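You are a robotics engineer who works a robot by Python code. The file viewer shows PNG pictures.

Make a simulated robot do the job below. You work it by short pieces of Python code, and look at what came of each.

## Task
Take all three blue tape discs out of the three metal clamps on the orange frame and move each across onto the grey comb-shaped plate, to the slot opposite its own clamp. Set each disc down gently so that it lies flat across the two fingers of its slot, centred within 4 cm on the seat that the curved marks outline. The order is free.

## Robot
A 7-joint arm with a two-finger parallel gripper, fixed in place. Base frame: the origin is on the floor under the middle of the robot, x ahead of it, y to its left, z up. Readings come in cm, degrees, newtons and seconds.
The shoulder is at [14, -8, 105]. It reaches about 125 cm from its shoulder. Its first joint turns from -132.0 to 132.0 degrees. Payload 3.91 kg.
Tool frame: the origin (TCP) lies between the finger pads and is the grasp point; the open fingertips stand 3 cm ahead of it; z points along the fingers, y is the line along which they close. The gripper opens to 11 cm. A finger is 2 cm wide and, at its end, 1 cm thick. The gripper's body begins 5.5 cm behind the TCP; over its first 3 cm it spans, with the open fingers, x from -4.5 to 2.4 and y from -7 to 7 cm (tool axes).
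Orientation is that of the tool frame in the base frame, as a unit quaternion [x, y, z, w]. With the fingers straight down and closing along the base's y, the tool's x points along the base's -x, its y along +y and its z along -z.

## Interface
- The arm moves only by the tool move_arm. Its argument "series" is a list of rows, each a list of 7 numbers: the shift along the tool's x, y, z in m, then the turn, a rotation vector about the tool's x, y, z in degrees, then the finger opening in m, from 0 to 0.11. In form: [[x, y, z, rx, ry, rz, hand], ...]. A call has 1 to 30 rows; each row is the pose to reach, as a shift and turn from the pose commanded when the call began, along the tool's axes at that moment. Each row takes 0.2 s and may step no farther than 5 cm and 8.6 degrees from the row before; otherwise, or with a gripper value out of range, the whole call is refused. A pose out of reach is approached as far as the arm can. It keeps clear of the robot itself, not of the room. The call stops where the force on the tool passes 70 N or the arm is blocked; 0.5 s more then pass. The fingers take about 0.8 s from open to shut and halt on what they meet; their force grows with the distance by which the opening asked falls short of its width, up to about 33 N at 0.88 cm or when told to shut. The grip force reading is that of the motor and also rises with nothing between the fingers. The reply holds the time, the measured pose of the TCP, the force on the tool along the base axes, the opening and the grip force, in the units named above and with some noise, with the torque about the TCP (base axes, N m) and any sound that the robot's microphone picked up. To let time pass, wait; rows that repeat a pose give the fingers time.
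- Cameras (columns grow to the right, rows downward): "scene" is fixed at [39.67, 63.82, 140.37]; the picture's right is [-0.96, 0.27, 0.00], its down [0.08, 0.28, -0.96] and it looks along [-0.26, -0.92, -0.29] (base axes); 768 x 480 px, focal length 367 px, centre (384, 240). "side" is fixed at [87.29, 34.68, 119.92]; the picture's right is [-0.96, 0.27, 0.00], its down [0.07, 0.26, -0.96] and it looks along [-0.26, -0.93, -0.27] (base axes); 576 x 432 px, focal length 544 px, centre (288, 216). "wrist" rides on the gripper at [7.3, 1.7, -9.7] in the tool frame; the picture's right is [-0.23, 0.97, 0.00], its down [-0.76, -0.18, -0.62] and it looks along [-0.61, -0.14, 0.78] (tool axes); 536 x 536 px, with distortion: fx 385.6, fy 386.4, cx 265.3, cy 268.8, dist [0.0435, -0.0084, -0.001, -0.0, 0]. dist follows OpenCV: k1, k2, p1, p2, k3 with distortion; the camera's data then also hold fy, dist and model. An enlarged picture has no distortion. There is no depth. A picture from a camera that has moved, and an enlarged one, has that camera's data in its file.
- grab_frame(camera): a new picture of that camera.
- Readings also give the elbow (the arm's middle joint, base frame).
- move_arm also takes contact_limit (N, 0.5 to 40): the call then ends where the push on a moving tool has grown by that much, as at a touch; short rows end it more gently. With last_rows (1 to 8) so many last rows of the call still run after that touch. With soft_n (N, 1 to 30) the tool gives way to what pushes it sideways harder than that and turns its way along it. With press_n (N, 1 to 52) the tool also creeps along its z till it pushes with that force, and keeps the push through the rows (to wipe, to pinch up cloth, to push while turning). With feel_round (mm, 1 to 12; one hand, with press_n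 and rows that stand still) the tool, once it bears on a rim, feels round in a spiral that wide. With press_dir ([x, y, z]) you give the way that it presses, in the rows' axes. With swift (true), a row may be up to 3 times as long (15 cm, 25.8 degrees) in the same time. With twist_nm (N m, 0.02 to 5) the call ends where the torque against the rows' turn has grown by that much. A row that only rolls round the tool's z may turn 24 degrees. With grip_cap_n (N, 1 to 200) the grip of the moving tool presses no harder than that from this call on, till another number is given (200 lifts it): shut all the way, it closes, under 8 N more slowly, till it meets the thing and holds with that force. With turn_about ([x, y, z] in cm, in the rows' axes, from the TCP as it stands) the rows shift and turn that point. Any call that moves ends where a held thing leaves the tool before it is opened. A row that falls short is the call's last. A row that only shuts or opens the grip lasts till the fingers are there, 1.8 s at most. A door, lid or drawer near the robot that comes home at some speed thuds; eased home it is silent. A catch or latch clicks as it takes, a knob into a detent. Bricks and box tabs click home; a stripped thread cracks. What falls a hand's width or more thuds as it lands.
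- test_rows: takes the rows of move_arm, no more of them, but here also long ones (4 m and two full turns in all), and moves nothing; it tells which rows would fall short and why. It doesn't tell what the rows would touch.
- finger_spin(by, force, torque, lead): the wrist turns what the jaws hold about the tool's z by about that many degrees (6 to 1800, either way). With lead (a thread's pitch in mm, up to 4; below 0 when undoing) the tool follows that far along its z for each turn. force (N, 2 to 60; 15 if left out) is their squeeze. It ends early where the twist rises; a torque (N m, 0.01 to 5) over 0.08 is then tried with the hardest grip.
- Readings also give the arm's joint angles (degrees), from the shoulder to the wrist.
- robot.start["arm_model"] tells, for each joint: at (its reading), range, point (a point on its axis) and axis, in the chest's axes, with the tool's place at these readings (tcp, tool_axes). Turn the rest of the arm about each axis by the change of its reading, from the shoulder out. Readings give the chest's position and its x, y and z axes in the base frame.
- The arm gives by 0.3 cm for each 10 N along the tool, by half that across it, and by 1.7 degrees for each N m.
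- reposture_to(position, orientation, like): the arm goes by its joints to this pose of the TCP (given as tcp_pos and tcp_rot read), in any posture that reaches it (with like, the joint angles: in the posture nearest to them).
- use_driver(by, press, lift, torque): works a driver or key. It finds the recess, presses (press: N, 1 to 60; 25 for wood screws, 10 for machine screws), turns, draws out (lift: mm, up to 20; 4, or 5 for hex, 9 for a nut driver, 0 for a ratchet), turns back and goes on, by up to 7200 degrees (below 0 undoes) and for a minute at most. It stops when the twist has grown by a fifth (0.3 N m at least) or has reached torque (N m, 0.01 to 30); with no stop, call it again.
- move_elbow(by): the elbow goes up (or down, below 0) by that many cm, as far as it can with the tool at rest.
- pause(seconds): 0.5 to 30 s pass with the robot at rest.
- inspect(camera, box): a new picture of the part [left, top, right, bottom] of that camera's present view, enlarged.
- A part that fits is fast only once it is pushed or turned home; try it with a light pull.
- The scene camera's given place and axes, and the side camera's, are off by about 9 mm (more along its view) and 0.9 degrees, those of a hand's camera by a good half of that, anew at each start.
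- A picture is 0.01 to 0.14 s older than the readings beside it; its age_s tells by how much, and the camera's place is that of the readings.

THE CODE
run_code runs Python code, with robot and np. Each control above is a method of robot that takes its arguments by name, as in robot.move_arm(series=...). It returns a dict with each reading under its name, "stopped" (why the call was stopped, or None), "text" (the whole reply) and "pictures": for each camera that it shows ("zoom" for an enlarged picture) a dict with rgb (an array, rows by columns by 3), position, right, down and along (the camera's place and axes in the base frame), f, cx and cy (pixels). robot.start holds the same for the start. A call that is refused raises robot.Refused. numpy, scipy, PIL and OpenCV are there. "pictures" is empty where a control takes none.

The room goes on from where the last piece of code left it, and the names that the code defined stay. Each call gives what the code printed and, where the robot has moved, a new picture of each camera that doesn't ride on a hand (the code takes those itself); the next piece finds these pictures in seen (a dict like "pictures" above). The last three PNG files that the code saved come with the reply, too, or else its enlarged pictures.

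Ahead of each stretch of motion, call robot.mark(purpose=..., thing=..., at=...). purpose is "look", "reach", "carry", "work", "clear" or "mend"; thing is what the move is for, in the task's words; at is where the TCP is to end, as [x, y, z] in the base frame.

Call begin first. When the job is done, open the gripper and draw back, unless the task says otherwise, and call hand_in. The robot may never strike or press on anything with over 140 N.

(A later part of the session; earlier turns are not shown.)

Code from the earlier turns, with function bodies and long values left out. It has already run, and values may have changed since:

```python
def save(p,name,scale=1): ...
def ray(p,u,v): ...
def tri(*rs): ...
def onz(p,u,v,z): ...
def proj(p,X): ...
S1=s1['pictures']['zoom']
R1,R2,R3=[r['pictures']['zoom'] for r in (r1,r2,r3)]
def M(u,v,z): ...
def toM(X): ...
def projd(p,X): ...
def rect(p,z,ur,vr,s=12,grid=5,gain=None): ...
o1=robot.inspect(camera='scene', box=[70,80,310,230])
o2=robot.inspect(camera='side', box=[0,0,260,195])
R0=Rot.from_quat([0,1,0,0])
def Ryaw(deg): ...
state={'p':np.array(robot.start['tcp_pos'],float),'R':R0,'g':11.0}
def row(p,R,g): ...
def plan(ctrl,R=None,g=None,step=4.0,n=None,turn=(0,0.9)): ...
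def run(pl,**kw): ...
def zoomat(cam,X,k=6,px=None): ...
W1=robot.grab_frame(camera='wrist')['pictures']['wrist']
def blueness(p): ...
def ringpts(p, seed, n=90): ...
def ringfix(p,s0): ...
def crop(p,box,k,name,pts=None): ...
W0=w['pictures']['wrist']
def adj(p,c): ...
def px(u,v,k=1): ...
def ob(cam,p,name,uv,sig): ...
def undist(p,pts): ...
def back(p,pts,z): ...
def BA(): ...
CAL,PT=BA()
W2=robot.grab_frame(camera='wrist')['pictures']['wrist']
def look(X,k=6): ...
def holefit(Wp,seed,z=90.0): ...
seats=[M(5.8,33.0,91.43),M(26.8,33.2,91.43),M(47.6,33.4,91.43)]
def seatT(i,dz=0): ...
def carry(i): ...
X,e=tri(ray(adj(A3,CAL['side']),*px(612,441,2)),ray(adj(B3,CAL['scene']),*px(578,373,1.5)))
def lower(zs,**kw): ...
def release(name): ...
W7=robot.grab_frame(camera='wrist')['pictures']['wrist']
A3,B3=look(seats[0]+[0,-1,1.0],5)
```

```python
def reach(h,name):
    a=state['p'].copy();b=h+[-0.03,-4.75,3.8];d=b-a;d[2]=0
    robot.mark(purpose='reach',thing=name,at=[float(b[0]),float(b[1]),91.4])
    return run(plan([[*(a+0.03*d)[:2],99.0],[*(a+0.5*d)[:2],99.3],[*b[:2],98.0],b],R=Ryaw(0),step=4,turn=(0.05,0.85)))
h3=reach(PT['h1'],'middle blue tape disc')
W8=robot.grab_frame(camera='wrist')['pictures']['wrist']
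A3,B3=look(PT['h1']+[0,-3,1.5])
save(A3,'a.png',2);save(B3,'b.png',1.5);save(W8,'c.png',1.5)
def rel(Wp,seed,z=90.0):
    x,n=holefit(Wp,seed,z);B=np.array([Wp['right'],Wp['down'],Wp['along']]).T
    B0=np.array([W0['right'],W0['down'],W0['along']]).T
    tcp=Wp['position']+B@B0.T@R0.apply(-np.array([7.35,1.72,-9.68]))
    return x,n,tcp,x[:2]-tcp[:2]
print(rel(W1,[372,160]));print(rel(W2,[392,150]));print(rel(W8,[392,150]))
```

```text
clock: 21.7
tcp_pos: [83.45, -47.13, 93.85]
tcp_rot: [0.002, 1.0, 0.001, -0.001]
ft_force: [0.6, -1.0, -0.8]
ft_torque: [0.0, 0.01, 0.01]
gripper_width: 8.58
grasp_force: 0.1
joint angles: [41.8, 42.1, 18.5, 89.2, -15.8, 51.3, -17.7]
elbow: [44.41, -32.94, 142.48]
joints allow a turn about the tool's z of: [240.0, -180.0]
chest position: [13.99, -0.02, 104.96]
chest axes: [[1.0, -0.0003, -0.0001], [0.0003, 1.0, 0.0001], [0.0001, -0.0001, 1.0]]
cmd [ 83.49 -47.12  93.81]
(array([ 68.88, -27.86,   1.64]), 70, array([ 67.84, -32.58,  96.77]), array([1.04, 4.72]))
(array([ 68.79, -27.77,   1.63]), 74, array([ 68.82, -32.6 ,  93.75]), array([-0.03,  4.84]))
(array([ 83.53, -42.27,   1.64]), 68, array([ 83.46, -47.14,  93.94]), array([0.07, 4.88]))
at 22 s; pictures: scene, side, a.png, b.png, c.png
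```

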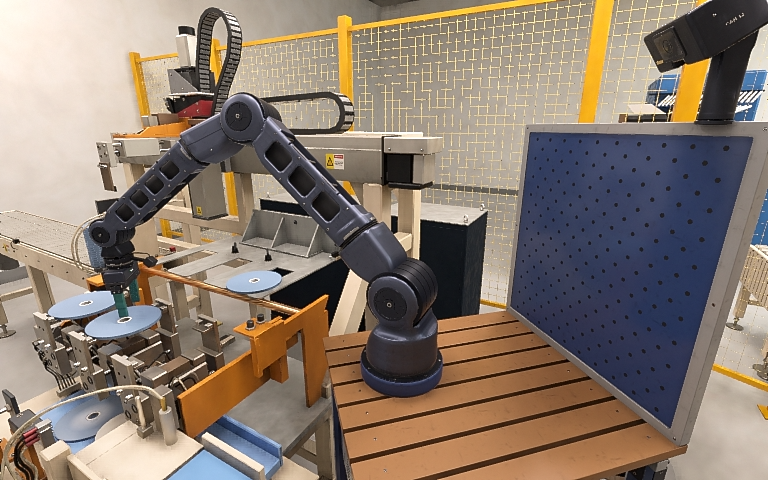

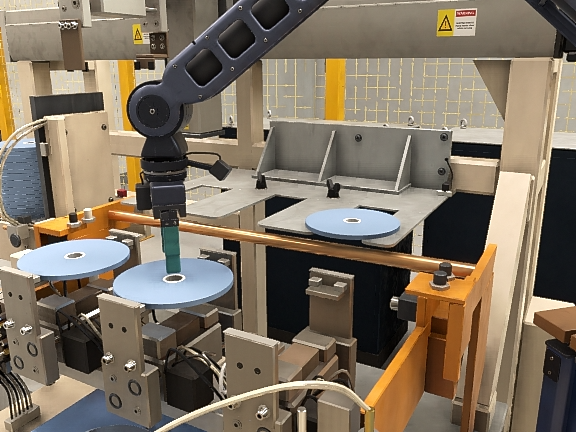

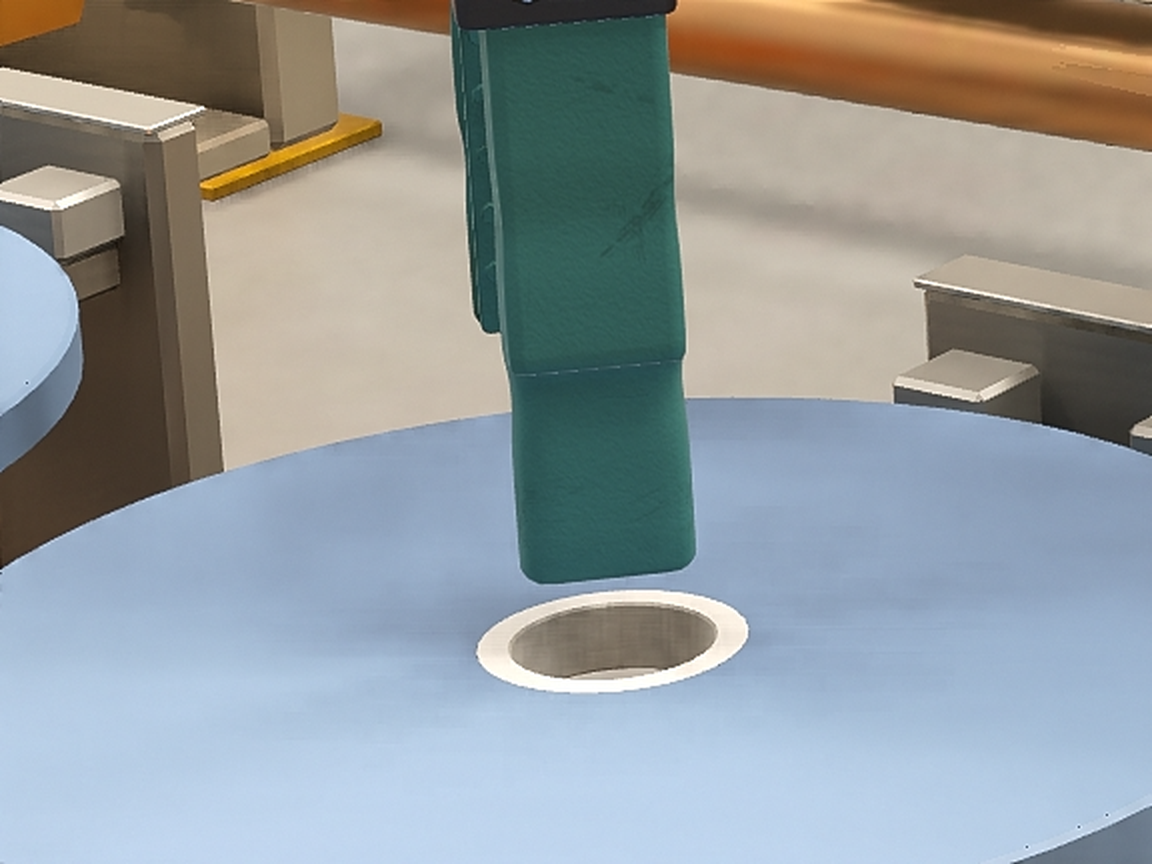

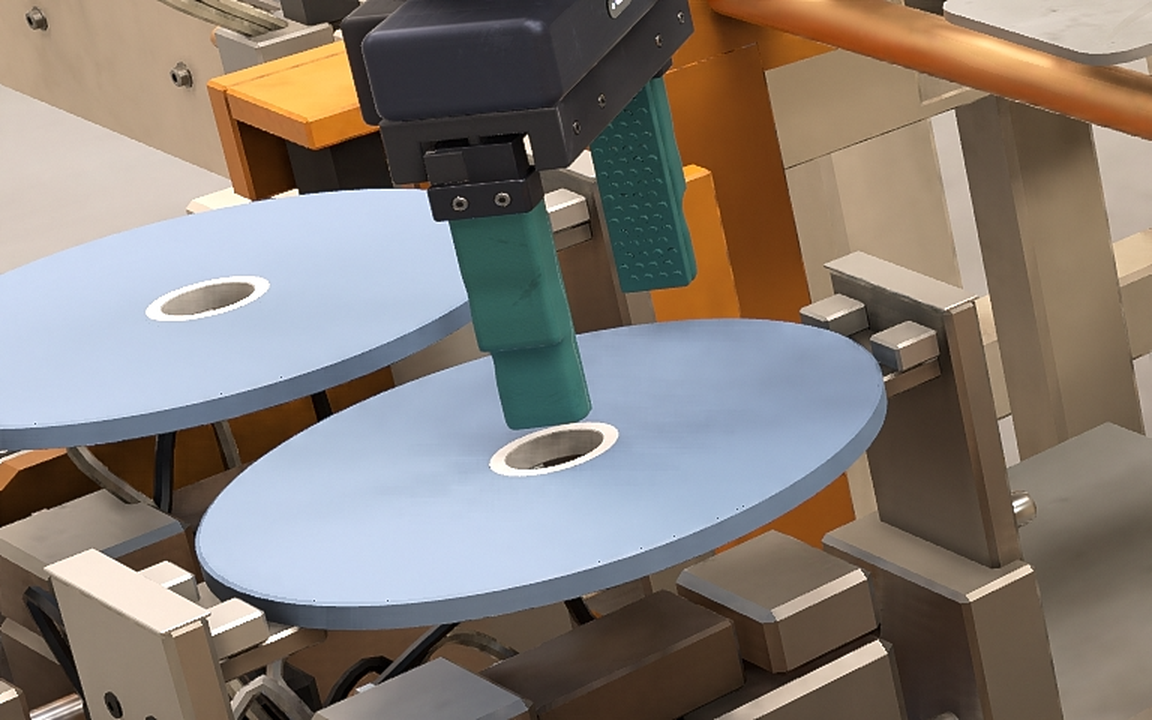

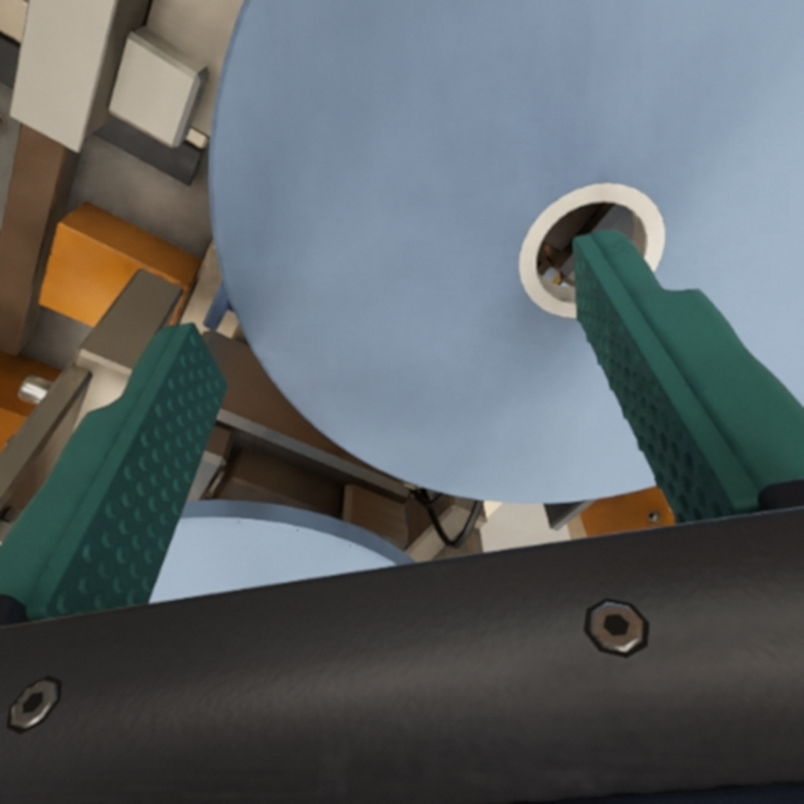

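```python
def insert(dx,dy):
    T=state['p']+[dx,dy,0];z0=T[2]
    r=run([(np.array([T[0],T[1],z]),state['R'],state['g']) for z in (z0-0.25,93.1,92.6,92.1,91.65,91.4)],contact_limit=5)
    if r['stopped']: return False
    r=run([(state['p'],state['R'],6.5)]);return 7.6<r['gripper_width']<8.2
ok=insert(0.02,0.1);print(ok)
W9=robot.grab_frame(camera='wrist')['pictures']['wrist']
A3,B3=look(PT['h1']+[0,-1,1.5],3.5)
save(A3,'a.png',1.5);save(W9,'c.png',1.5)
```

```text
clock: 23.3
tcp_pos: [83.5, -46.98, 91.32]
tcp_rot: [0.002, 1.0, 0.001, 0.0]
ft_force: [0.1, -0.3, 0.4]
ft_torque: [0.01, 0.0, -0.01]
gripper_width: 8.58
grasp_force: 0.1
joint angles: [41.4, 43.6, 17.9, 89.8, -16.2, 49.3, -17.4]
elbow: [45.29, -33.64, 141.29]
joints allow a turn about the tool's z of: [240.0, -180.0]
chest position: [13.98, -0.02, 104.96]
chest axes: [[1.0, -0.0003, 0.0], [0.0003, 1.0, 0.0001], [0.0, -0.0001, 1.0]]
cmd [ 83.51 -47.02  91.4 ]
clock: 24.9
tcp_pos: [83.45, -47.0, 91.39]
tcp_rot: [0.002, 1.0, 0.001, -0.001]
ft_force: [0.7, 0.0, -0.6]
mean force: [0.08, 0.01, 0.3]
ft_torque: [0.11, -0.1, 0.03]
gripper_width: 7.86
grasp_force: 33.2
joint angles: [41.4, 43.6, 17.9, 89.8, -16.2, 49.3, -17.4]
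elbow: [45.25, -33.62, 141.26]
joints allow a turn about the tool's z of: [240.0, -180.0]
chest position: [13.99, -0.02, 104.96]
chest axes: [[1.0, -0.0003, -0.0001], [0.0003, 1.0, 0.0], [0.0001, 0.0, 1.0]]
cmd [ 83.51 -47.02  91.4 ]
True
at 25 s; pictures: scene, side, a.png, c.png
```

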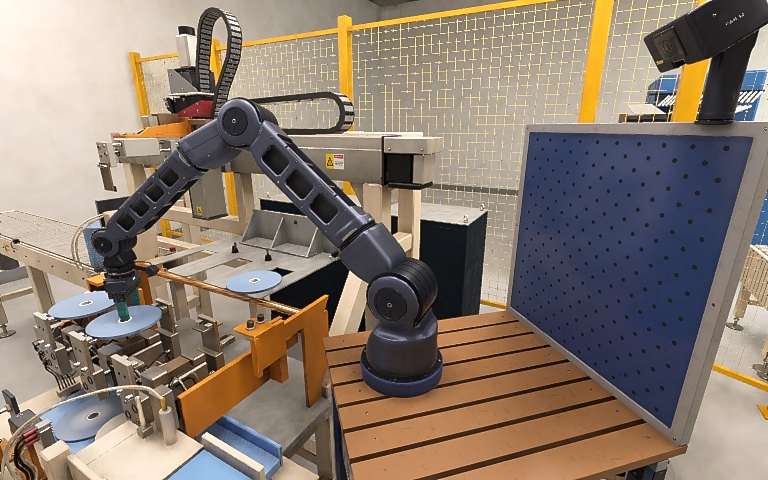

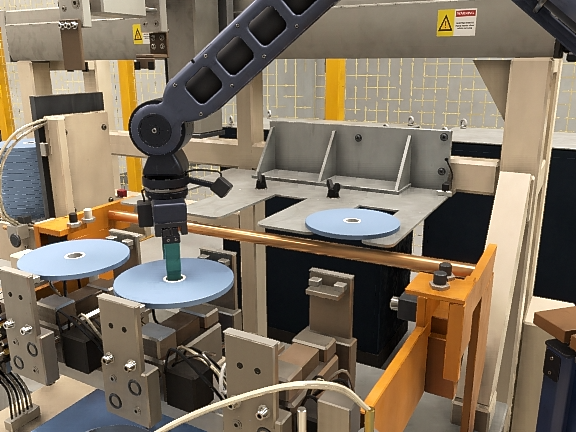

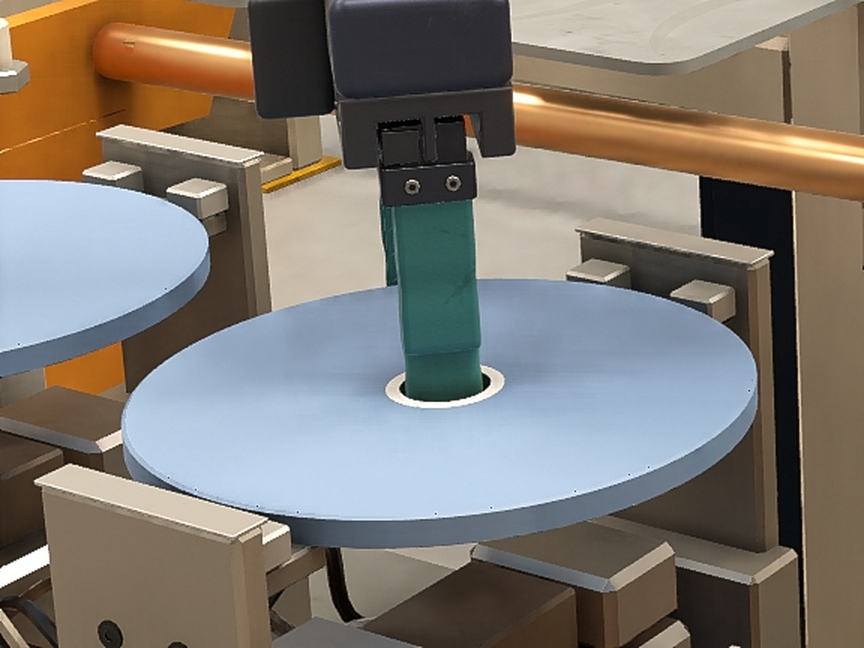

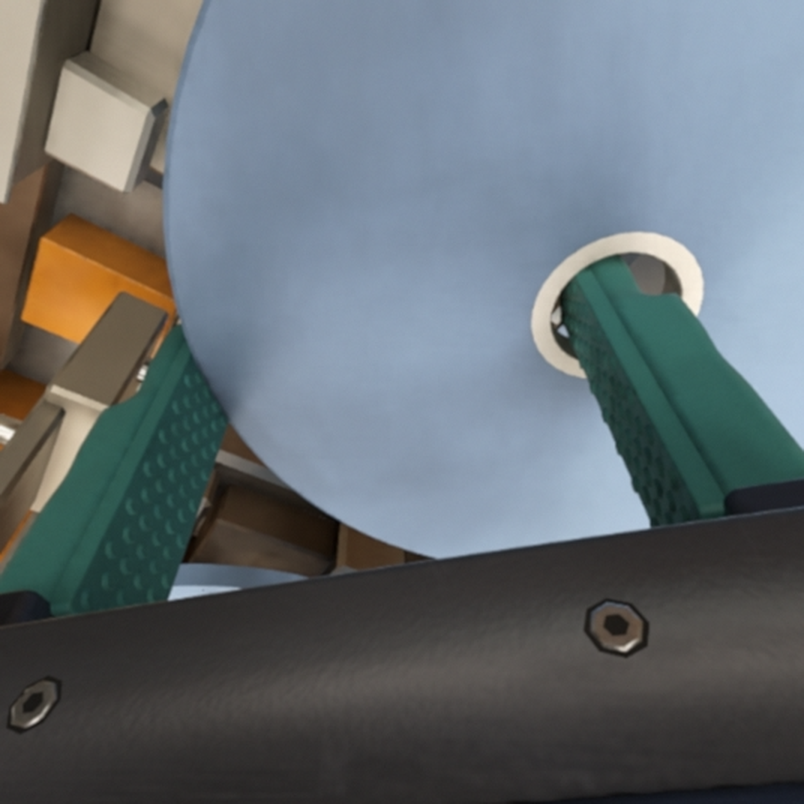

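```python
def liftcarry(i):
    s=dict(state);a=s['p']
    up=[(a+[0,0,dz],s['R'],s['g']) for dz in (0.25,0.8,1.6,2.5,3.3)]
    state['p']=a+[0,0,3.2];c=carry(i);state.update(s)
    return up+c[1:]
robot.mark(purpose='carry',thing='middle blue tape disc',at=[float(x) for x in seatT(1)])
pl=liftcarry(1)
print(np.array([toM(x[0]) for x in pl]))
r=run(pl)
W6=robot.grab_frame(camera='wrist')['pictures']['wrist']
A3,B3=look(seats[1]+[0,-2,1.5],4)
save(A3,'a.png',2);save(B3,'b.png',1.5);save(W6,'c.png',1.5)
```

```text
[[23.89  3.29 91.65]
 [23.89  3.29 92.2 ]
 [23.89  3.29 93.  ]
 [23.89  3.29 93.9 ]
 [23.89  3.29 94.7 ]
 [23.93  3.83 95.73]
 [24.06  5.31 97.05]
 [24.29  7.89 98.06]
 [24.57 11.03 98.56]
 [24.85 14.23 98.72]
 [25.14 17.44 98.8 ]
 [25.42 20.64 98.82]
 [25.7  23.85 98.8 ]
 [25.99 27.05 98.73]
 [26.27 30.25 98.6 ]
 [26.55 33.41 98.22]
 [26.78 36.06 97.39]
 [26.92 37.57 96.12]
 [26.95 37.89 95.14]
 [26.95 37.9  94.93]]
clock: 29.8
tcp_pos: [61.25, -73.76, 94.86]
tcp_rot: [0.366, 0.931, 0.002, 0.002]
ft_force: [-0.6, -0.4, -2.7]
ft_torque: [-0.11, 0.07, 0.0]
gripper_width: 7.85
grasp_force: 33.2
joint angles: [59.2, 41.4, 7.4, 87.1, -6.0, 51.9, -7.0]
elbow: [34.25, -41.16, 142.46]
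joints allow a turn about the tool's z of: [220.0, -200.0]
chest position: [13.99, -0.03, 104.96]
chest axes: [[1.0, -0.0003, -0.0001], [0.0003, 1.0, 0.0002], [0.0001, -0.0002, 1.0]]
cmd [ 61.31 -73.73  94.93]
at 30 s; pictures: scene, side, a.png, b.png, c.png
```

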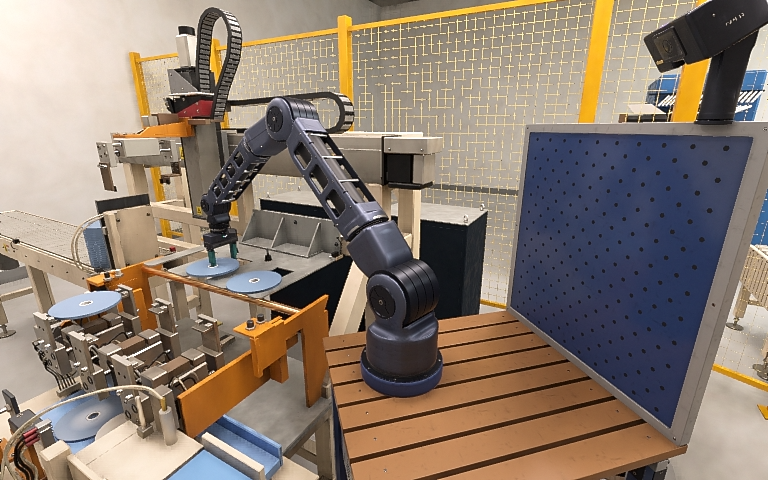

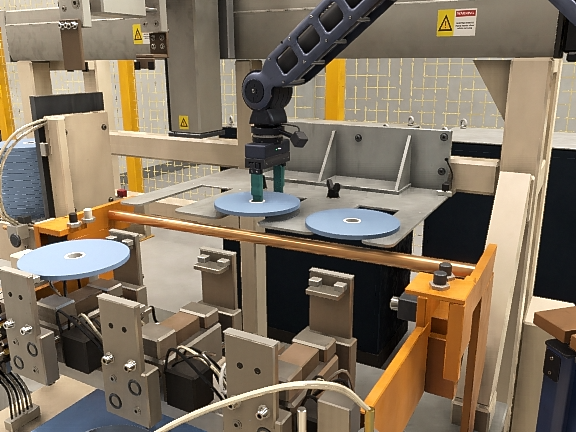

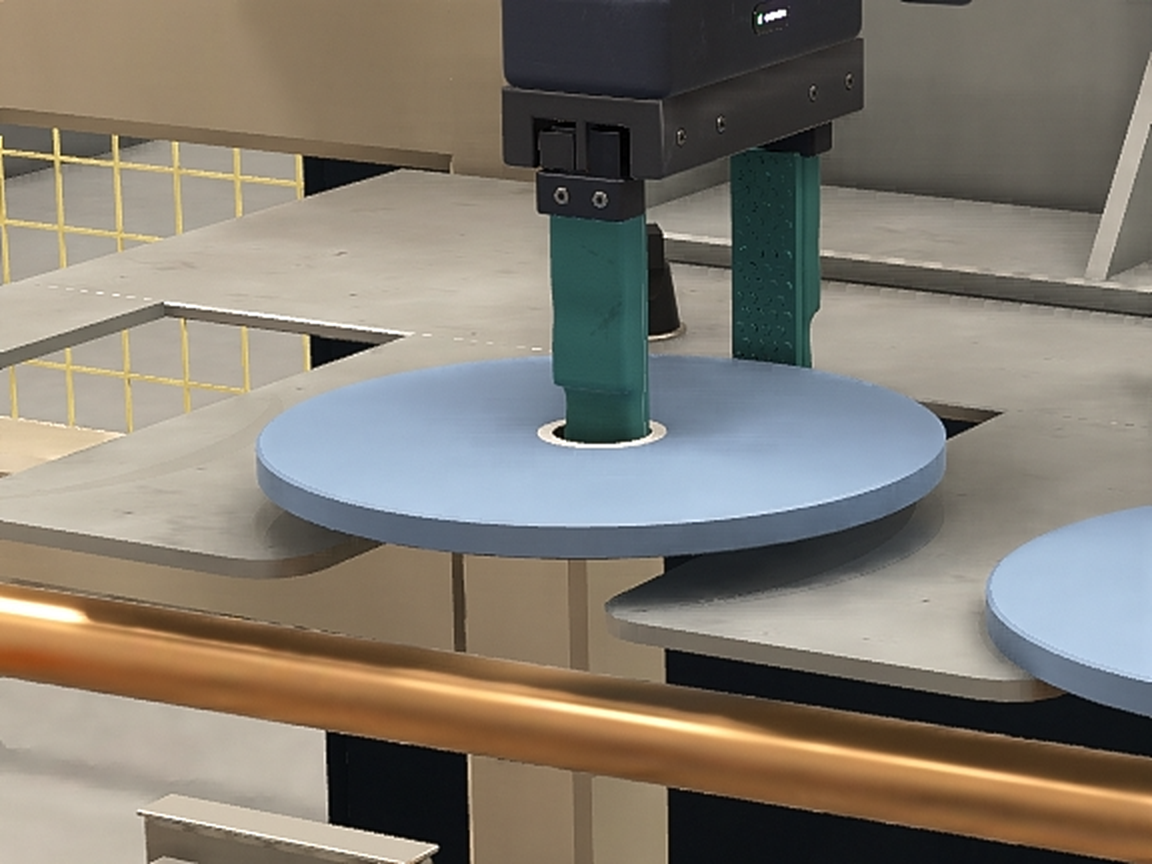

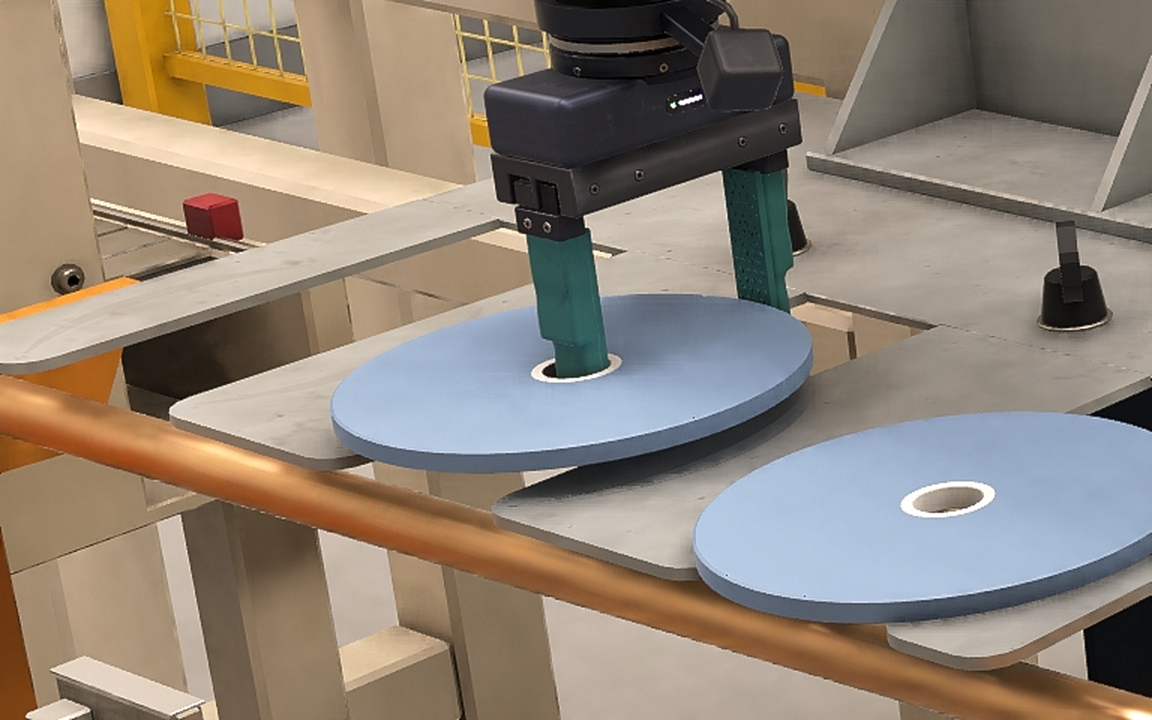

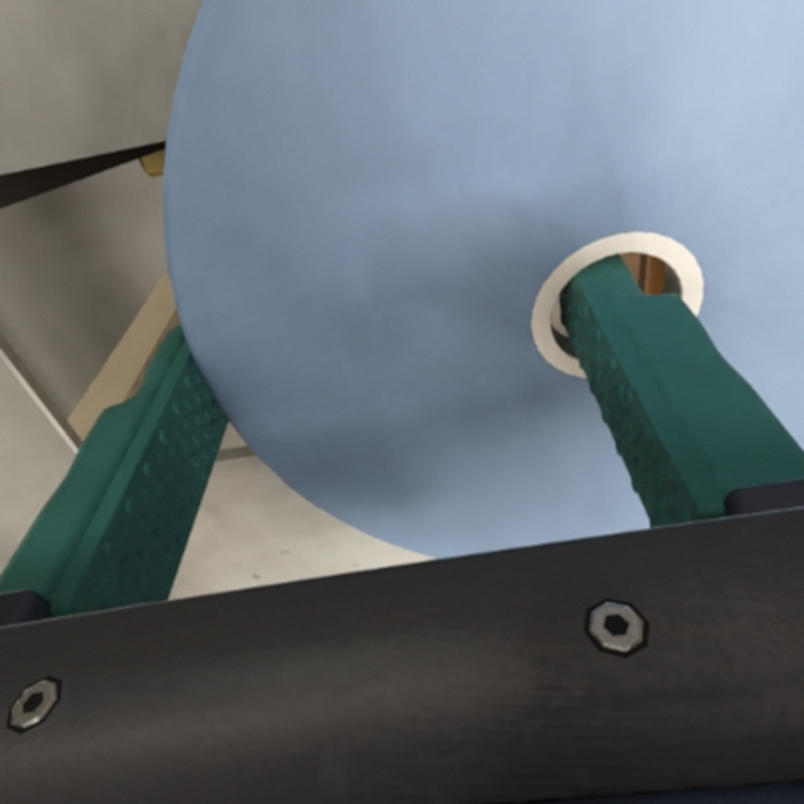

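```python
X,e=tri(ray(adj(A3,CAL['side']),*px(602,432,2)),ray(adj(B3,CAL['scene']),*px(576,367,1.5)));print(toM(X),e)
r=lower([94.55,94.2,94.0,93.85,93.75,93.65,93.55],contact_limit=3)
state['p'][:2]=seatT(1)[:2]
A3,B3=look(seats[1]+[0,-1,1.0],5)
save(A3,'a.png',2)
```

```text
[26.82 33.4  93.58] [0.0, 0.0]
clock: 32.1
tcp_pos: [61.32, -73.7, 93.61]
tcp_rot: [0.366, 0.931, 0.001, 0.0]
ft_force: [-0.2, -0.7, -1.6]
ft_torque: [-0.08, 0.07, 0.03]
gripper_width: 7.85
grasp_force: 32.9
joint angles: [59.1, 42.1, 7.2, 87.3, -6.0, 51.0, -7.0]
elbow: [34.97, -41.47, 142.28]
joints allow a turn about the tool's z of: [220.0, -200.0]
chest position: [13.99, -0.03, 104.96]
chest axes: [[1.0, -0.0003, -0.0001], [0.0003, 1.0, 0.0001], [0.0001, -0.0001, 1.0]]
stopped in row 7: the force on the tool changed by as much as was asked; the commanded pose now lies on the row's line, as far along as the tool got
cmd [ 61.32 -73.7   93.61]
at 32 s; pictures: scene, side, a.png
```

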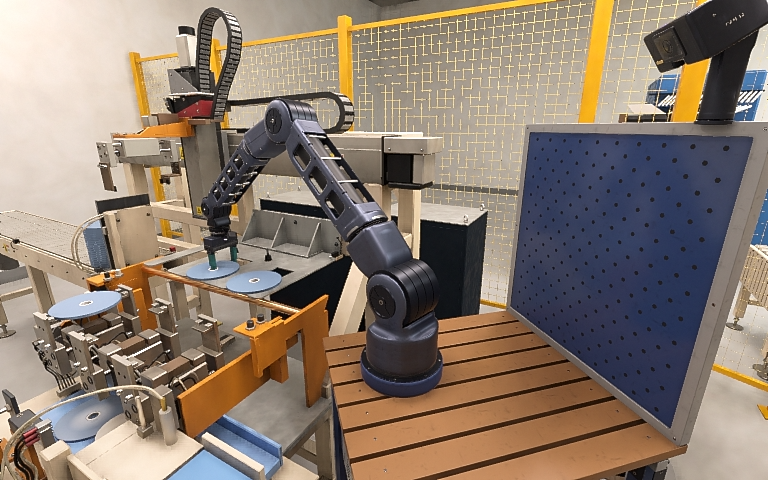

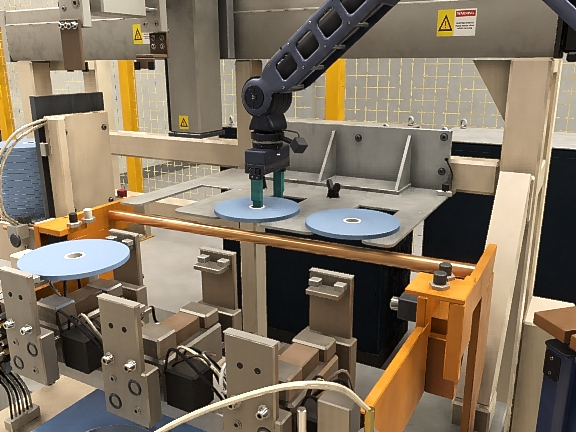

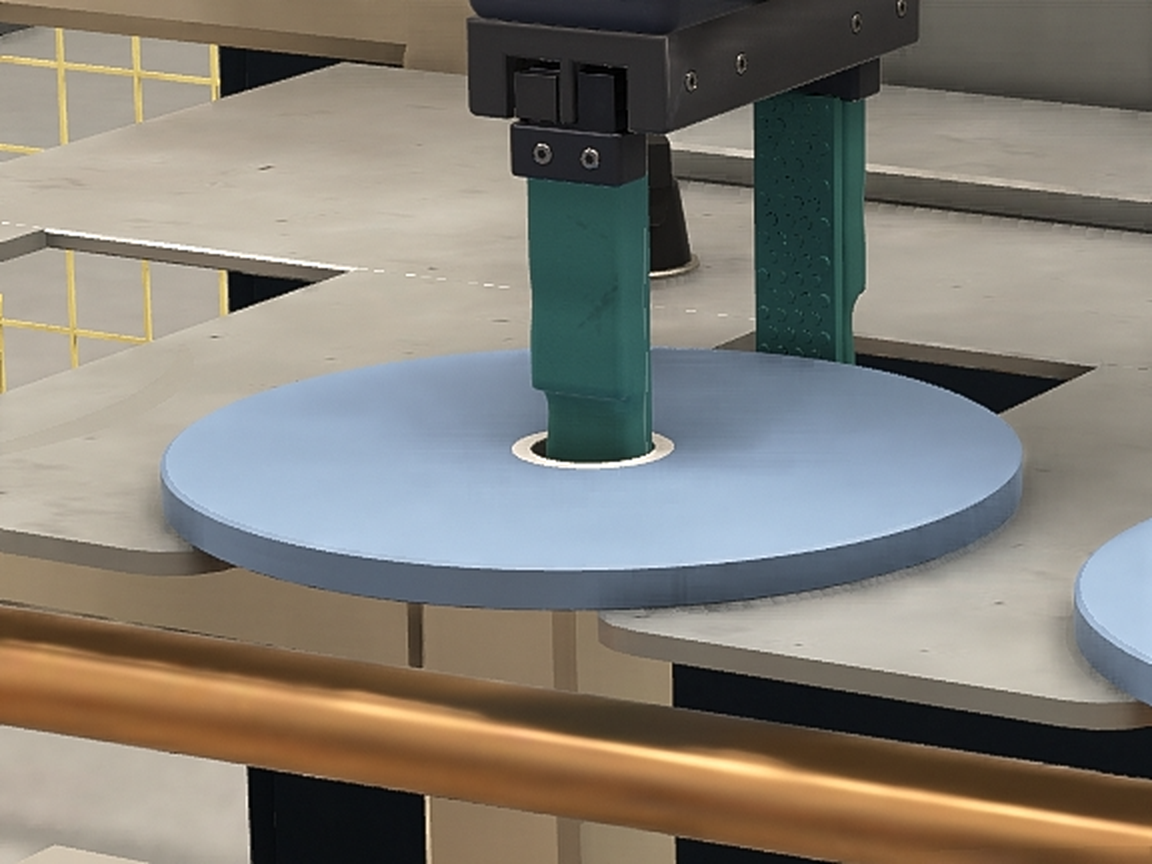

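```python
r=release('middle blue tape disc')
O1=o1['pictures']['zoom'];O2=o2['pictures']['zoom']
def T2(ps,a,ks,pd,b,kd):
    X,e=tri(ray(adj(ps,CAL['scene']),*px(*a,ks)),ray(adj(pd,CAL['side']),*px(*b,kd)));return toM(X),e
print('bracket',T2(S1,(428,80),1.5,R1,(173,93),1))
print('sensor',T2(S1,(476,20),1.5,R1,(209,39),1))
for n,a,b in [('beige bolt',(378,646),(461,564)),('beige corner',(388,598),(475,491)),('post',(205,643),(265,528)),('hang finger',(213,533),(372,310)),('hang block',(226,415),(405,120)),('rear block',(522,391),(742,140)),('column foot',(664,672),(890,612))]:
    print(n,T2(O1,a,1.5,O2,b,2))
A3,B3=look(seats[1]+[0,-1,1.0],5)
save(A3,'a.png',1.5)
```

```text
clock: 32.8
tcp_pos: [61.31, -73.64, 93.72]
tcp_rot: [0.366, 0.931, 0.001, 0.0]
ft_force: [0.1, 0.2, -0.3]
mean force: [-0.11, 0.05, -0.34]
ft_torque: [-0.02, 0.0, -0.02]
gripper_width: 8.58
grasp_force: 0.1
joint angles: [59.0, 42.1, 7.2, 87.4, -6.0, 51.0, -6.9]
elbow: [34.97, -41.47, 142.28]
joints allow a turn about the tool's z of: [220.0, -200.0]
chest position: [13.99, -0.03, 104.96]
chest axes: [[1.0, -0.0003, -0.0001], [0.0003, 1.0, 0.0001], [0.0001, -0.0001, 1.0]]
cmd [ 61.31 -73.73  93.61]
clock: 34.2
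tcp_pos: [61.36, -73.84, 96.69]
tcp_rot: [0.366, 0.93, 0.001, 0.001]
ft_force: [0.2, -0.6, 0.3]
ft_torque: [-0.03, -0.02, -0.01]
gripper_width: 8.58
grasp_force: 0.1
joint angles: [59.1, 40.4, 7.2, 86.5, -5.6, 53.5, -7.3]
elbow: [34.23, -40.52, 143.28]
joints allow a turn about the tool's z of: [220.0, -200.0]
chest position: [13.99, -0.03, 104.96]
chest axes: [[1.0, -0.0003, -0.0001], [0.0003, 1.0, 0.0001], [0.0001, -0.0001, 1.0]]
cmd [ 61.31 -73.73  96.61]
bracket (array([58.68, 10.65, 88.61]), [0.04, 0.04])
sensor (array([58.34, 13.84, 91.69]), [0.0, 0.0])
beige bolt (array([ 77.84,  42.08, 105.01]), [0.03, 0.03])
beige corner (array([ 78.11,  43.89, 109.03]), [0.0, 0.0])
post (array([ 76.2 ,  27.75, 108.41]), [0.06, 0.06])
hang finger (array([ 61.45,  23.24, 119.36]), [0.1, 0.1])
hang block (array([ 60.47,  25.36, 127.81]), [0.01, 0.01])
rear block (array([ 60.31,  48.26, 127.84]), [0.06, 0.06])
column foot (array([ 58.14,  56.15, 101.79]), [0.04, 0.04])
at 34 s; pictures: scene, side, a.png
```

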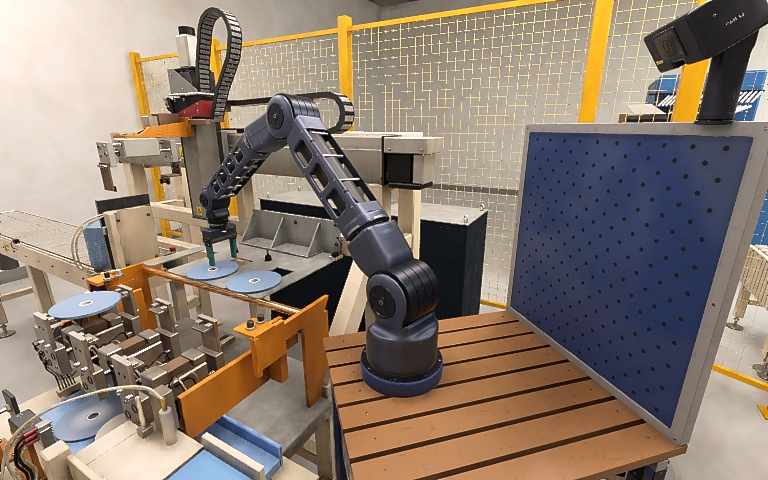

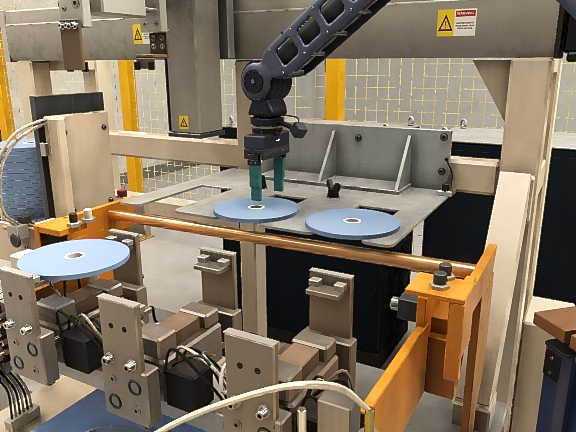

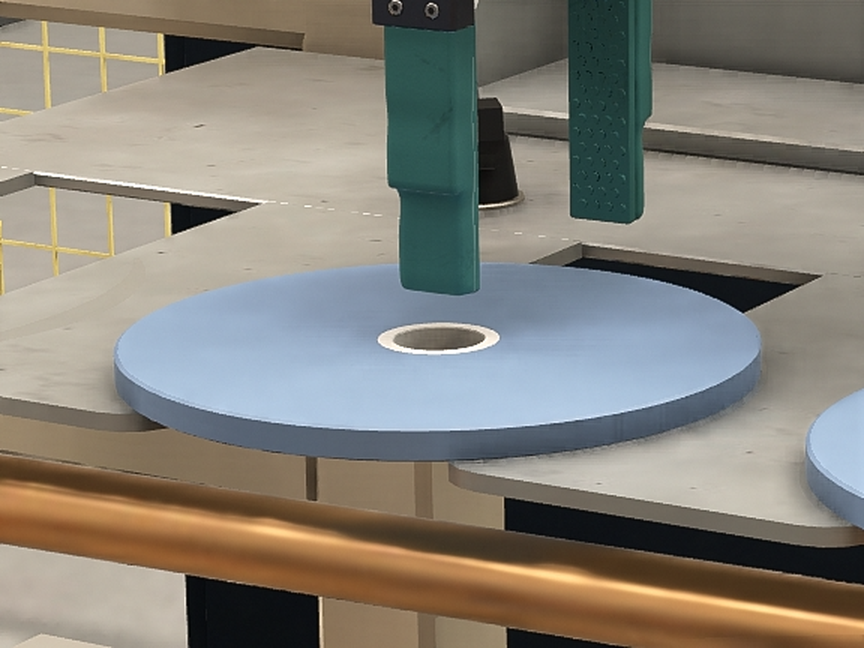

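```python
h4=reach(PT['h2']+[0.02,0.12,0],'third blue tape disc')
W8=robot.grab_frame(camera='wrist')['pictures']['wrist']
A3,B3=look(PT['h2']+[0,-3,1.5])
save(A3,'a.png',2);save(B3,'b.png',1.5);save(W8,'c.png',1.5)
print(rel(W8,[392,150]))
```

```text
clock: 37.8
tcp_pos: [98.47, -61.85, 93.77]
tcp_rot: [0.002, 1.0, -0.002, -0.002]
ft_force: [-0.1, 0.0, -0.1]
ft_torque: [-0.03, -0.02, 0.04]
gripper_width: 8.58
grasp_force: 0.0
joint angles: [37.4, 65.9, 15.0, 40.4, -14.4, 74.9, -27.2]
elbow: [55.17, -38.04, 123.05]
joints allow a turn about the tool's z of: [210.0, -150.0]
chest position: [13.99, -0.02, 104.96]
chest axes: [[1.0, -0.0003, -0.0001], [0.0003, 1.0, 0.0001], [0.0001, -0.0001, 1.0]]
cmd [ 98.54 -61.94  93.8 ]
(array([ 98.63, -56.88,   1.63]), 75, array([ 98.55, -61.78,  93.82]), array([0.08, 4.89]))
at 38 s; pictures: scene, side, a.png, b.png, c.png
```

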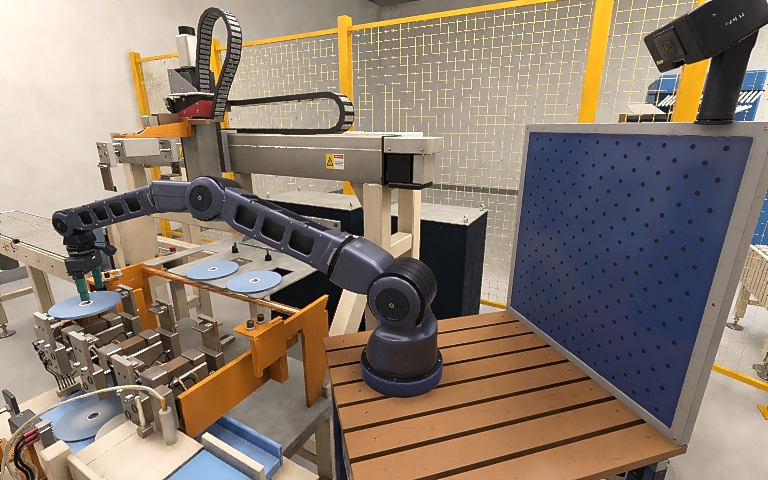

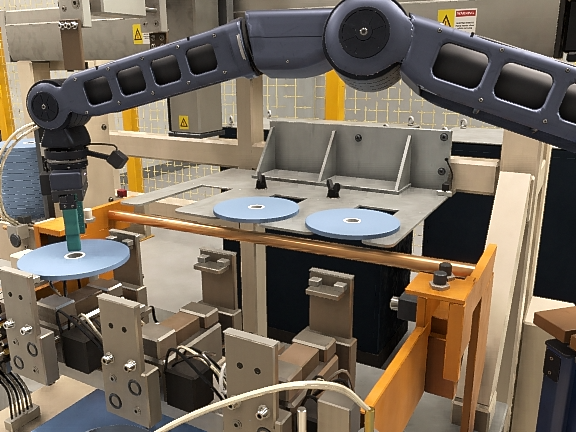

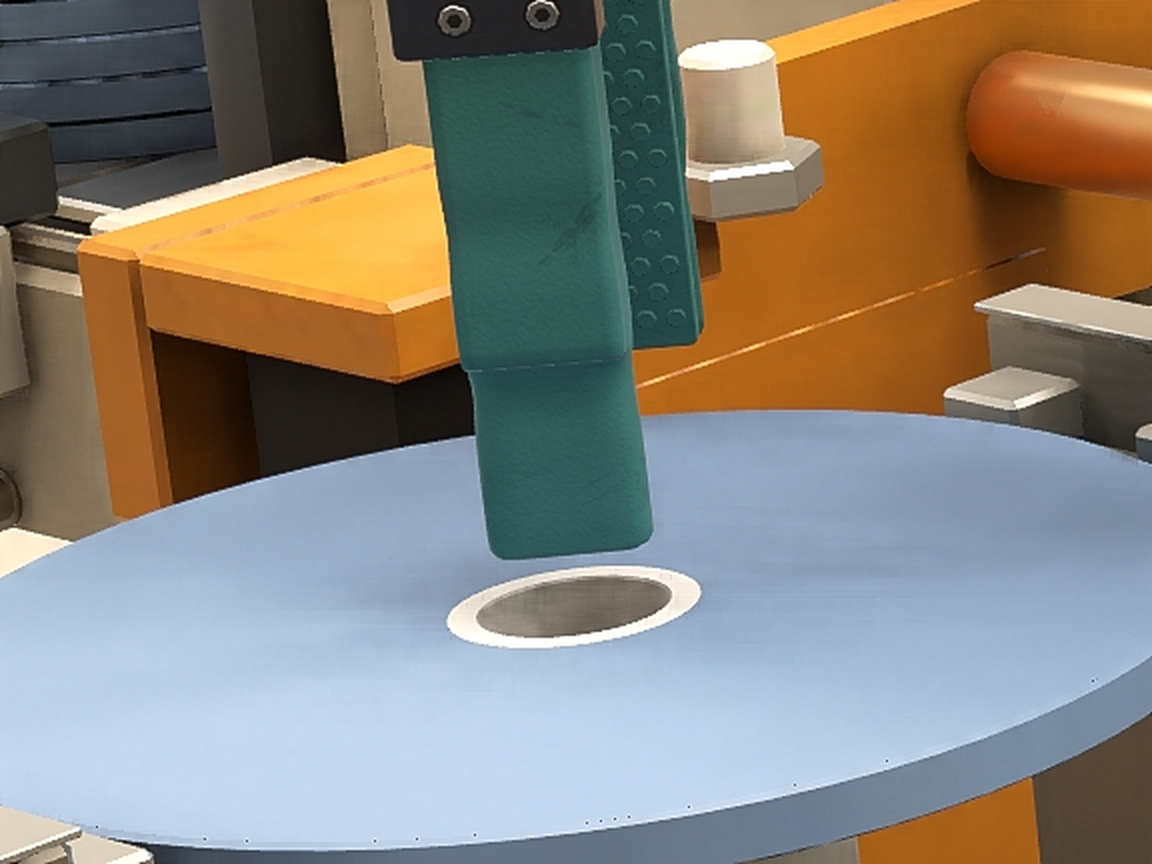

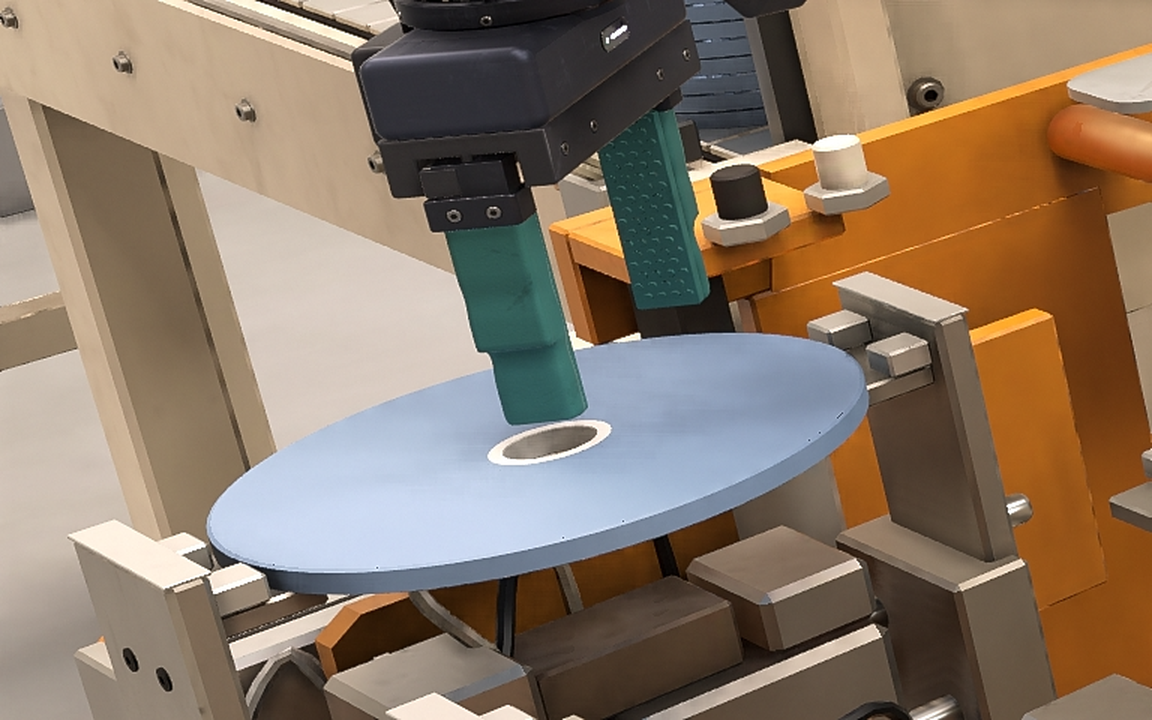

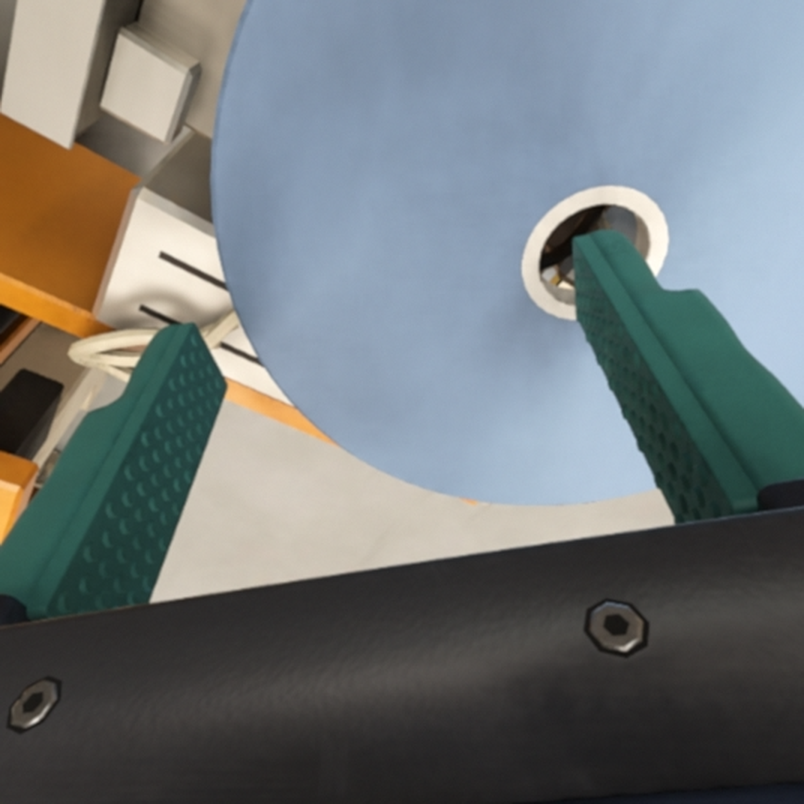

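```python
ok=insert(0.02,0.16);print(ok)
W9=robot.grab_frame(camera='wrist')['pictures']['wrist']
A3,B3=look(PT['h2']+[0,-1,1.5],3.5)
save(A3,'a.png',1.5);save(W9,'c.png',1.5)
if ok:
    pl=liftcarry(2);print(robot.test_rows(series=[row(*x) for x in pl])['text'])
```

```text
clock: 39.4
tcp_pos: [98.59, -61.72, 91.31]
tcp_rot: [0.002, 1.0, -0.002, -0.002]
ft_force: [-0.3, 0.1, 0.2]
ft_torque: [0.0, 0.03, 0.0]
gripper_width: 8.58
grasp_force: 0.0
joint angles: [37.4, 66.7, 14.8, 41.6, -14.4, 72.9, -26.9]
elbow: [55.68, -38.04, 122.33]
joints allow a turn about the tool's z of: [210.0, -150.0]
chest position: [13.99, -0.03, 104.96]
chest axes: [[1.0, -0.0003, -0.0001], [0.0003, 1.0, 0.0001], [0.0001, -0.0001, 1.0]]
cmd [ 98.56 -61.78  91.4 ]
clock: 40.3
tcp_pos: [98.59, -61.73, 91.28]
tcp_rot: [0.002, 1.0, -0.002, -0.002]
ft_force: [-0.1, 1.0, -0.3]
mean force: [-0.07, -0.15, -0.08]
ft_torque: [-0.09, 0.07, 0.03]
gripper_width: 7.89
grasp_force: 33.0
joint angles: [37.4, 66.7, 14.8, 41.5, -14.4, 73.0, -27.0]
elbow: [55.68, -38.04, 122.33]
joints allow a turn about the tool's z of: [210.0, -150.0]
chest position: [13.99, -0.03, 104.96]
chest axes: [[1.0, -0.0003, -0.0001], [0.0003, 1.0, 0.0001], [0.0001, -0.0001, 1.0]]
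cmd [ 98.56 -61.78  91.4 ]
True
every row is in reach
at 40 s; pictures: scene, side, a.png, c.png
```

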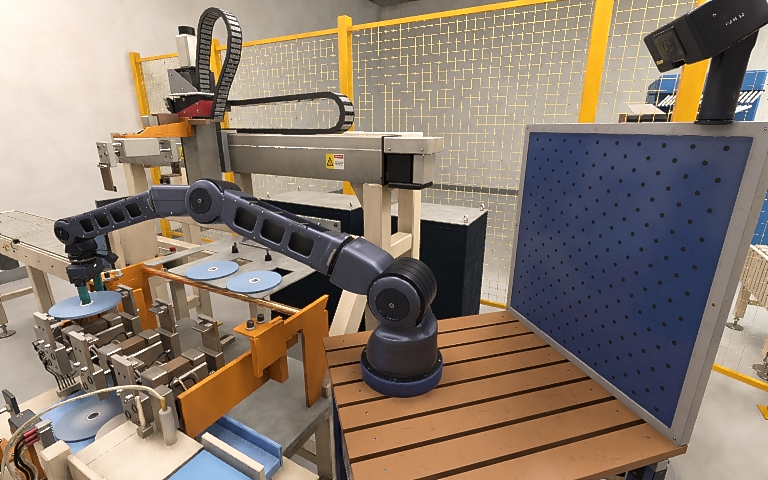

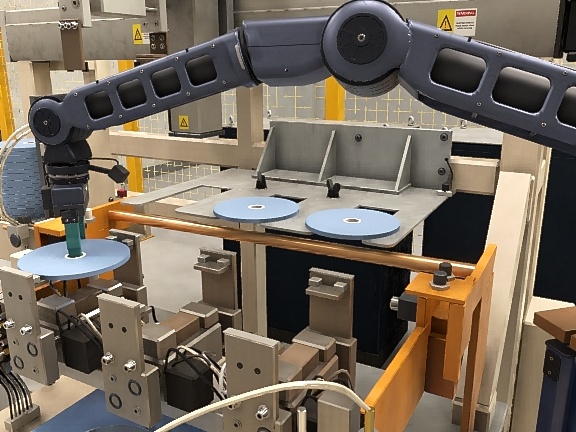

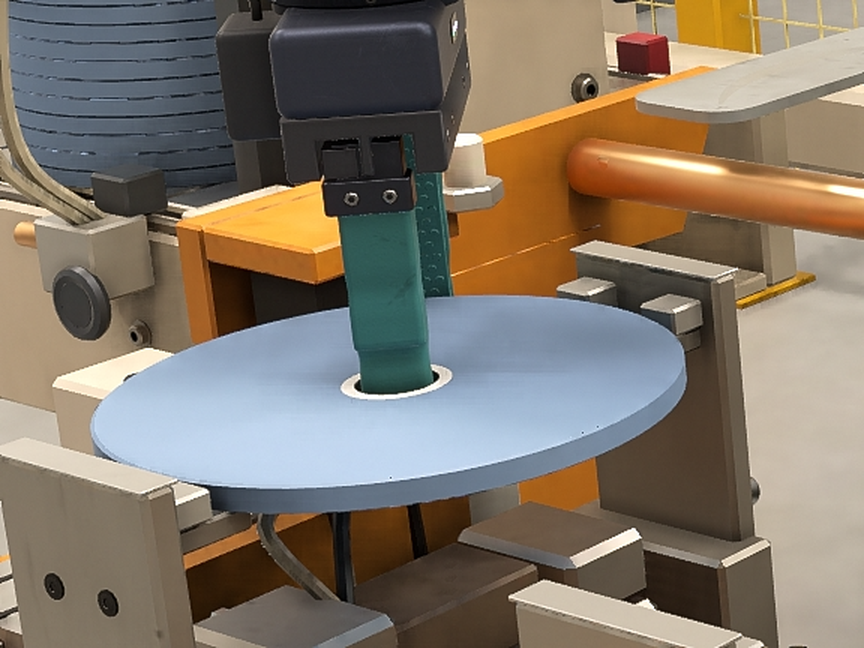

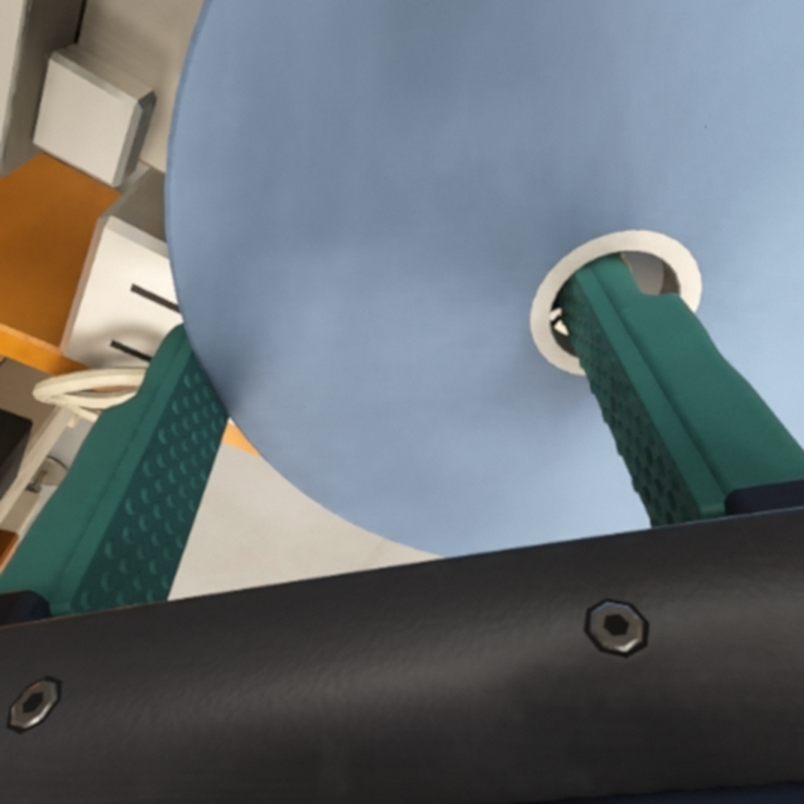

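```python
seat_cam=[s.copy() for s in seats]
seats[2]=seats[2]+[0.05,0.35,0]
robot.mark(purpose='carry',thing='third blue tape disc',at=[float(x) for x in seatT(2)])
r=run(liftcarry(2))
W6=robot.grab_frame(camera='wrist')['pictures']['wrist']
A3,B3=look(seats[2]+[0,-2,1.5],4)
save(A3,'a.png',2);save(B3,'b.png',1.5);save(W6,'c.png',1.5)
```

```text
clock: 44.6
tcp_pos: [75.76, -88.09, 95.02]
tcp_rot: [0.364, 0.932, -0.001, -0.002]
ft_force: [-0.6, -0.7, -1.8]
ft_torque: [-0.04, 0.05, 0.0]
gripper_width: 7.9
grasp_force: 32.8
joint angles: [54.7, 67.2, 8.4, 35.4, -8.1, 77.8, -7.0]
elbow: [44.44, -49.79, 122.12]
joints allow a turn about the tool's z of: [190.0, -170.0]
chest position: [13.99, -0.03, 104.96]
chest axes: [[1.0, -0.0003, -0.0001], [0.0003, 1.0, 0.0002], [0.0001, -0.0002, 1.0]]
cmd [ 75.98 -88.18  94.93]
at 45 s; pictures: scene, side, a.png, b.png, c.png
```

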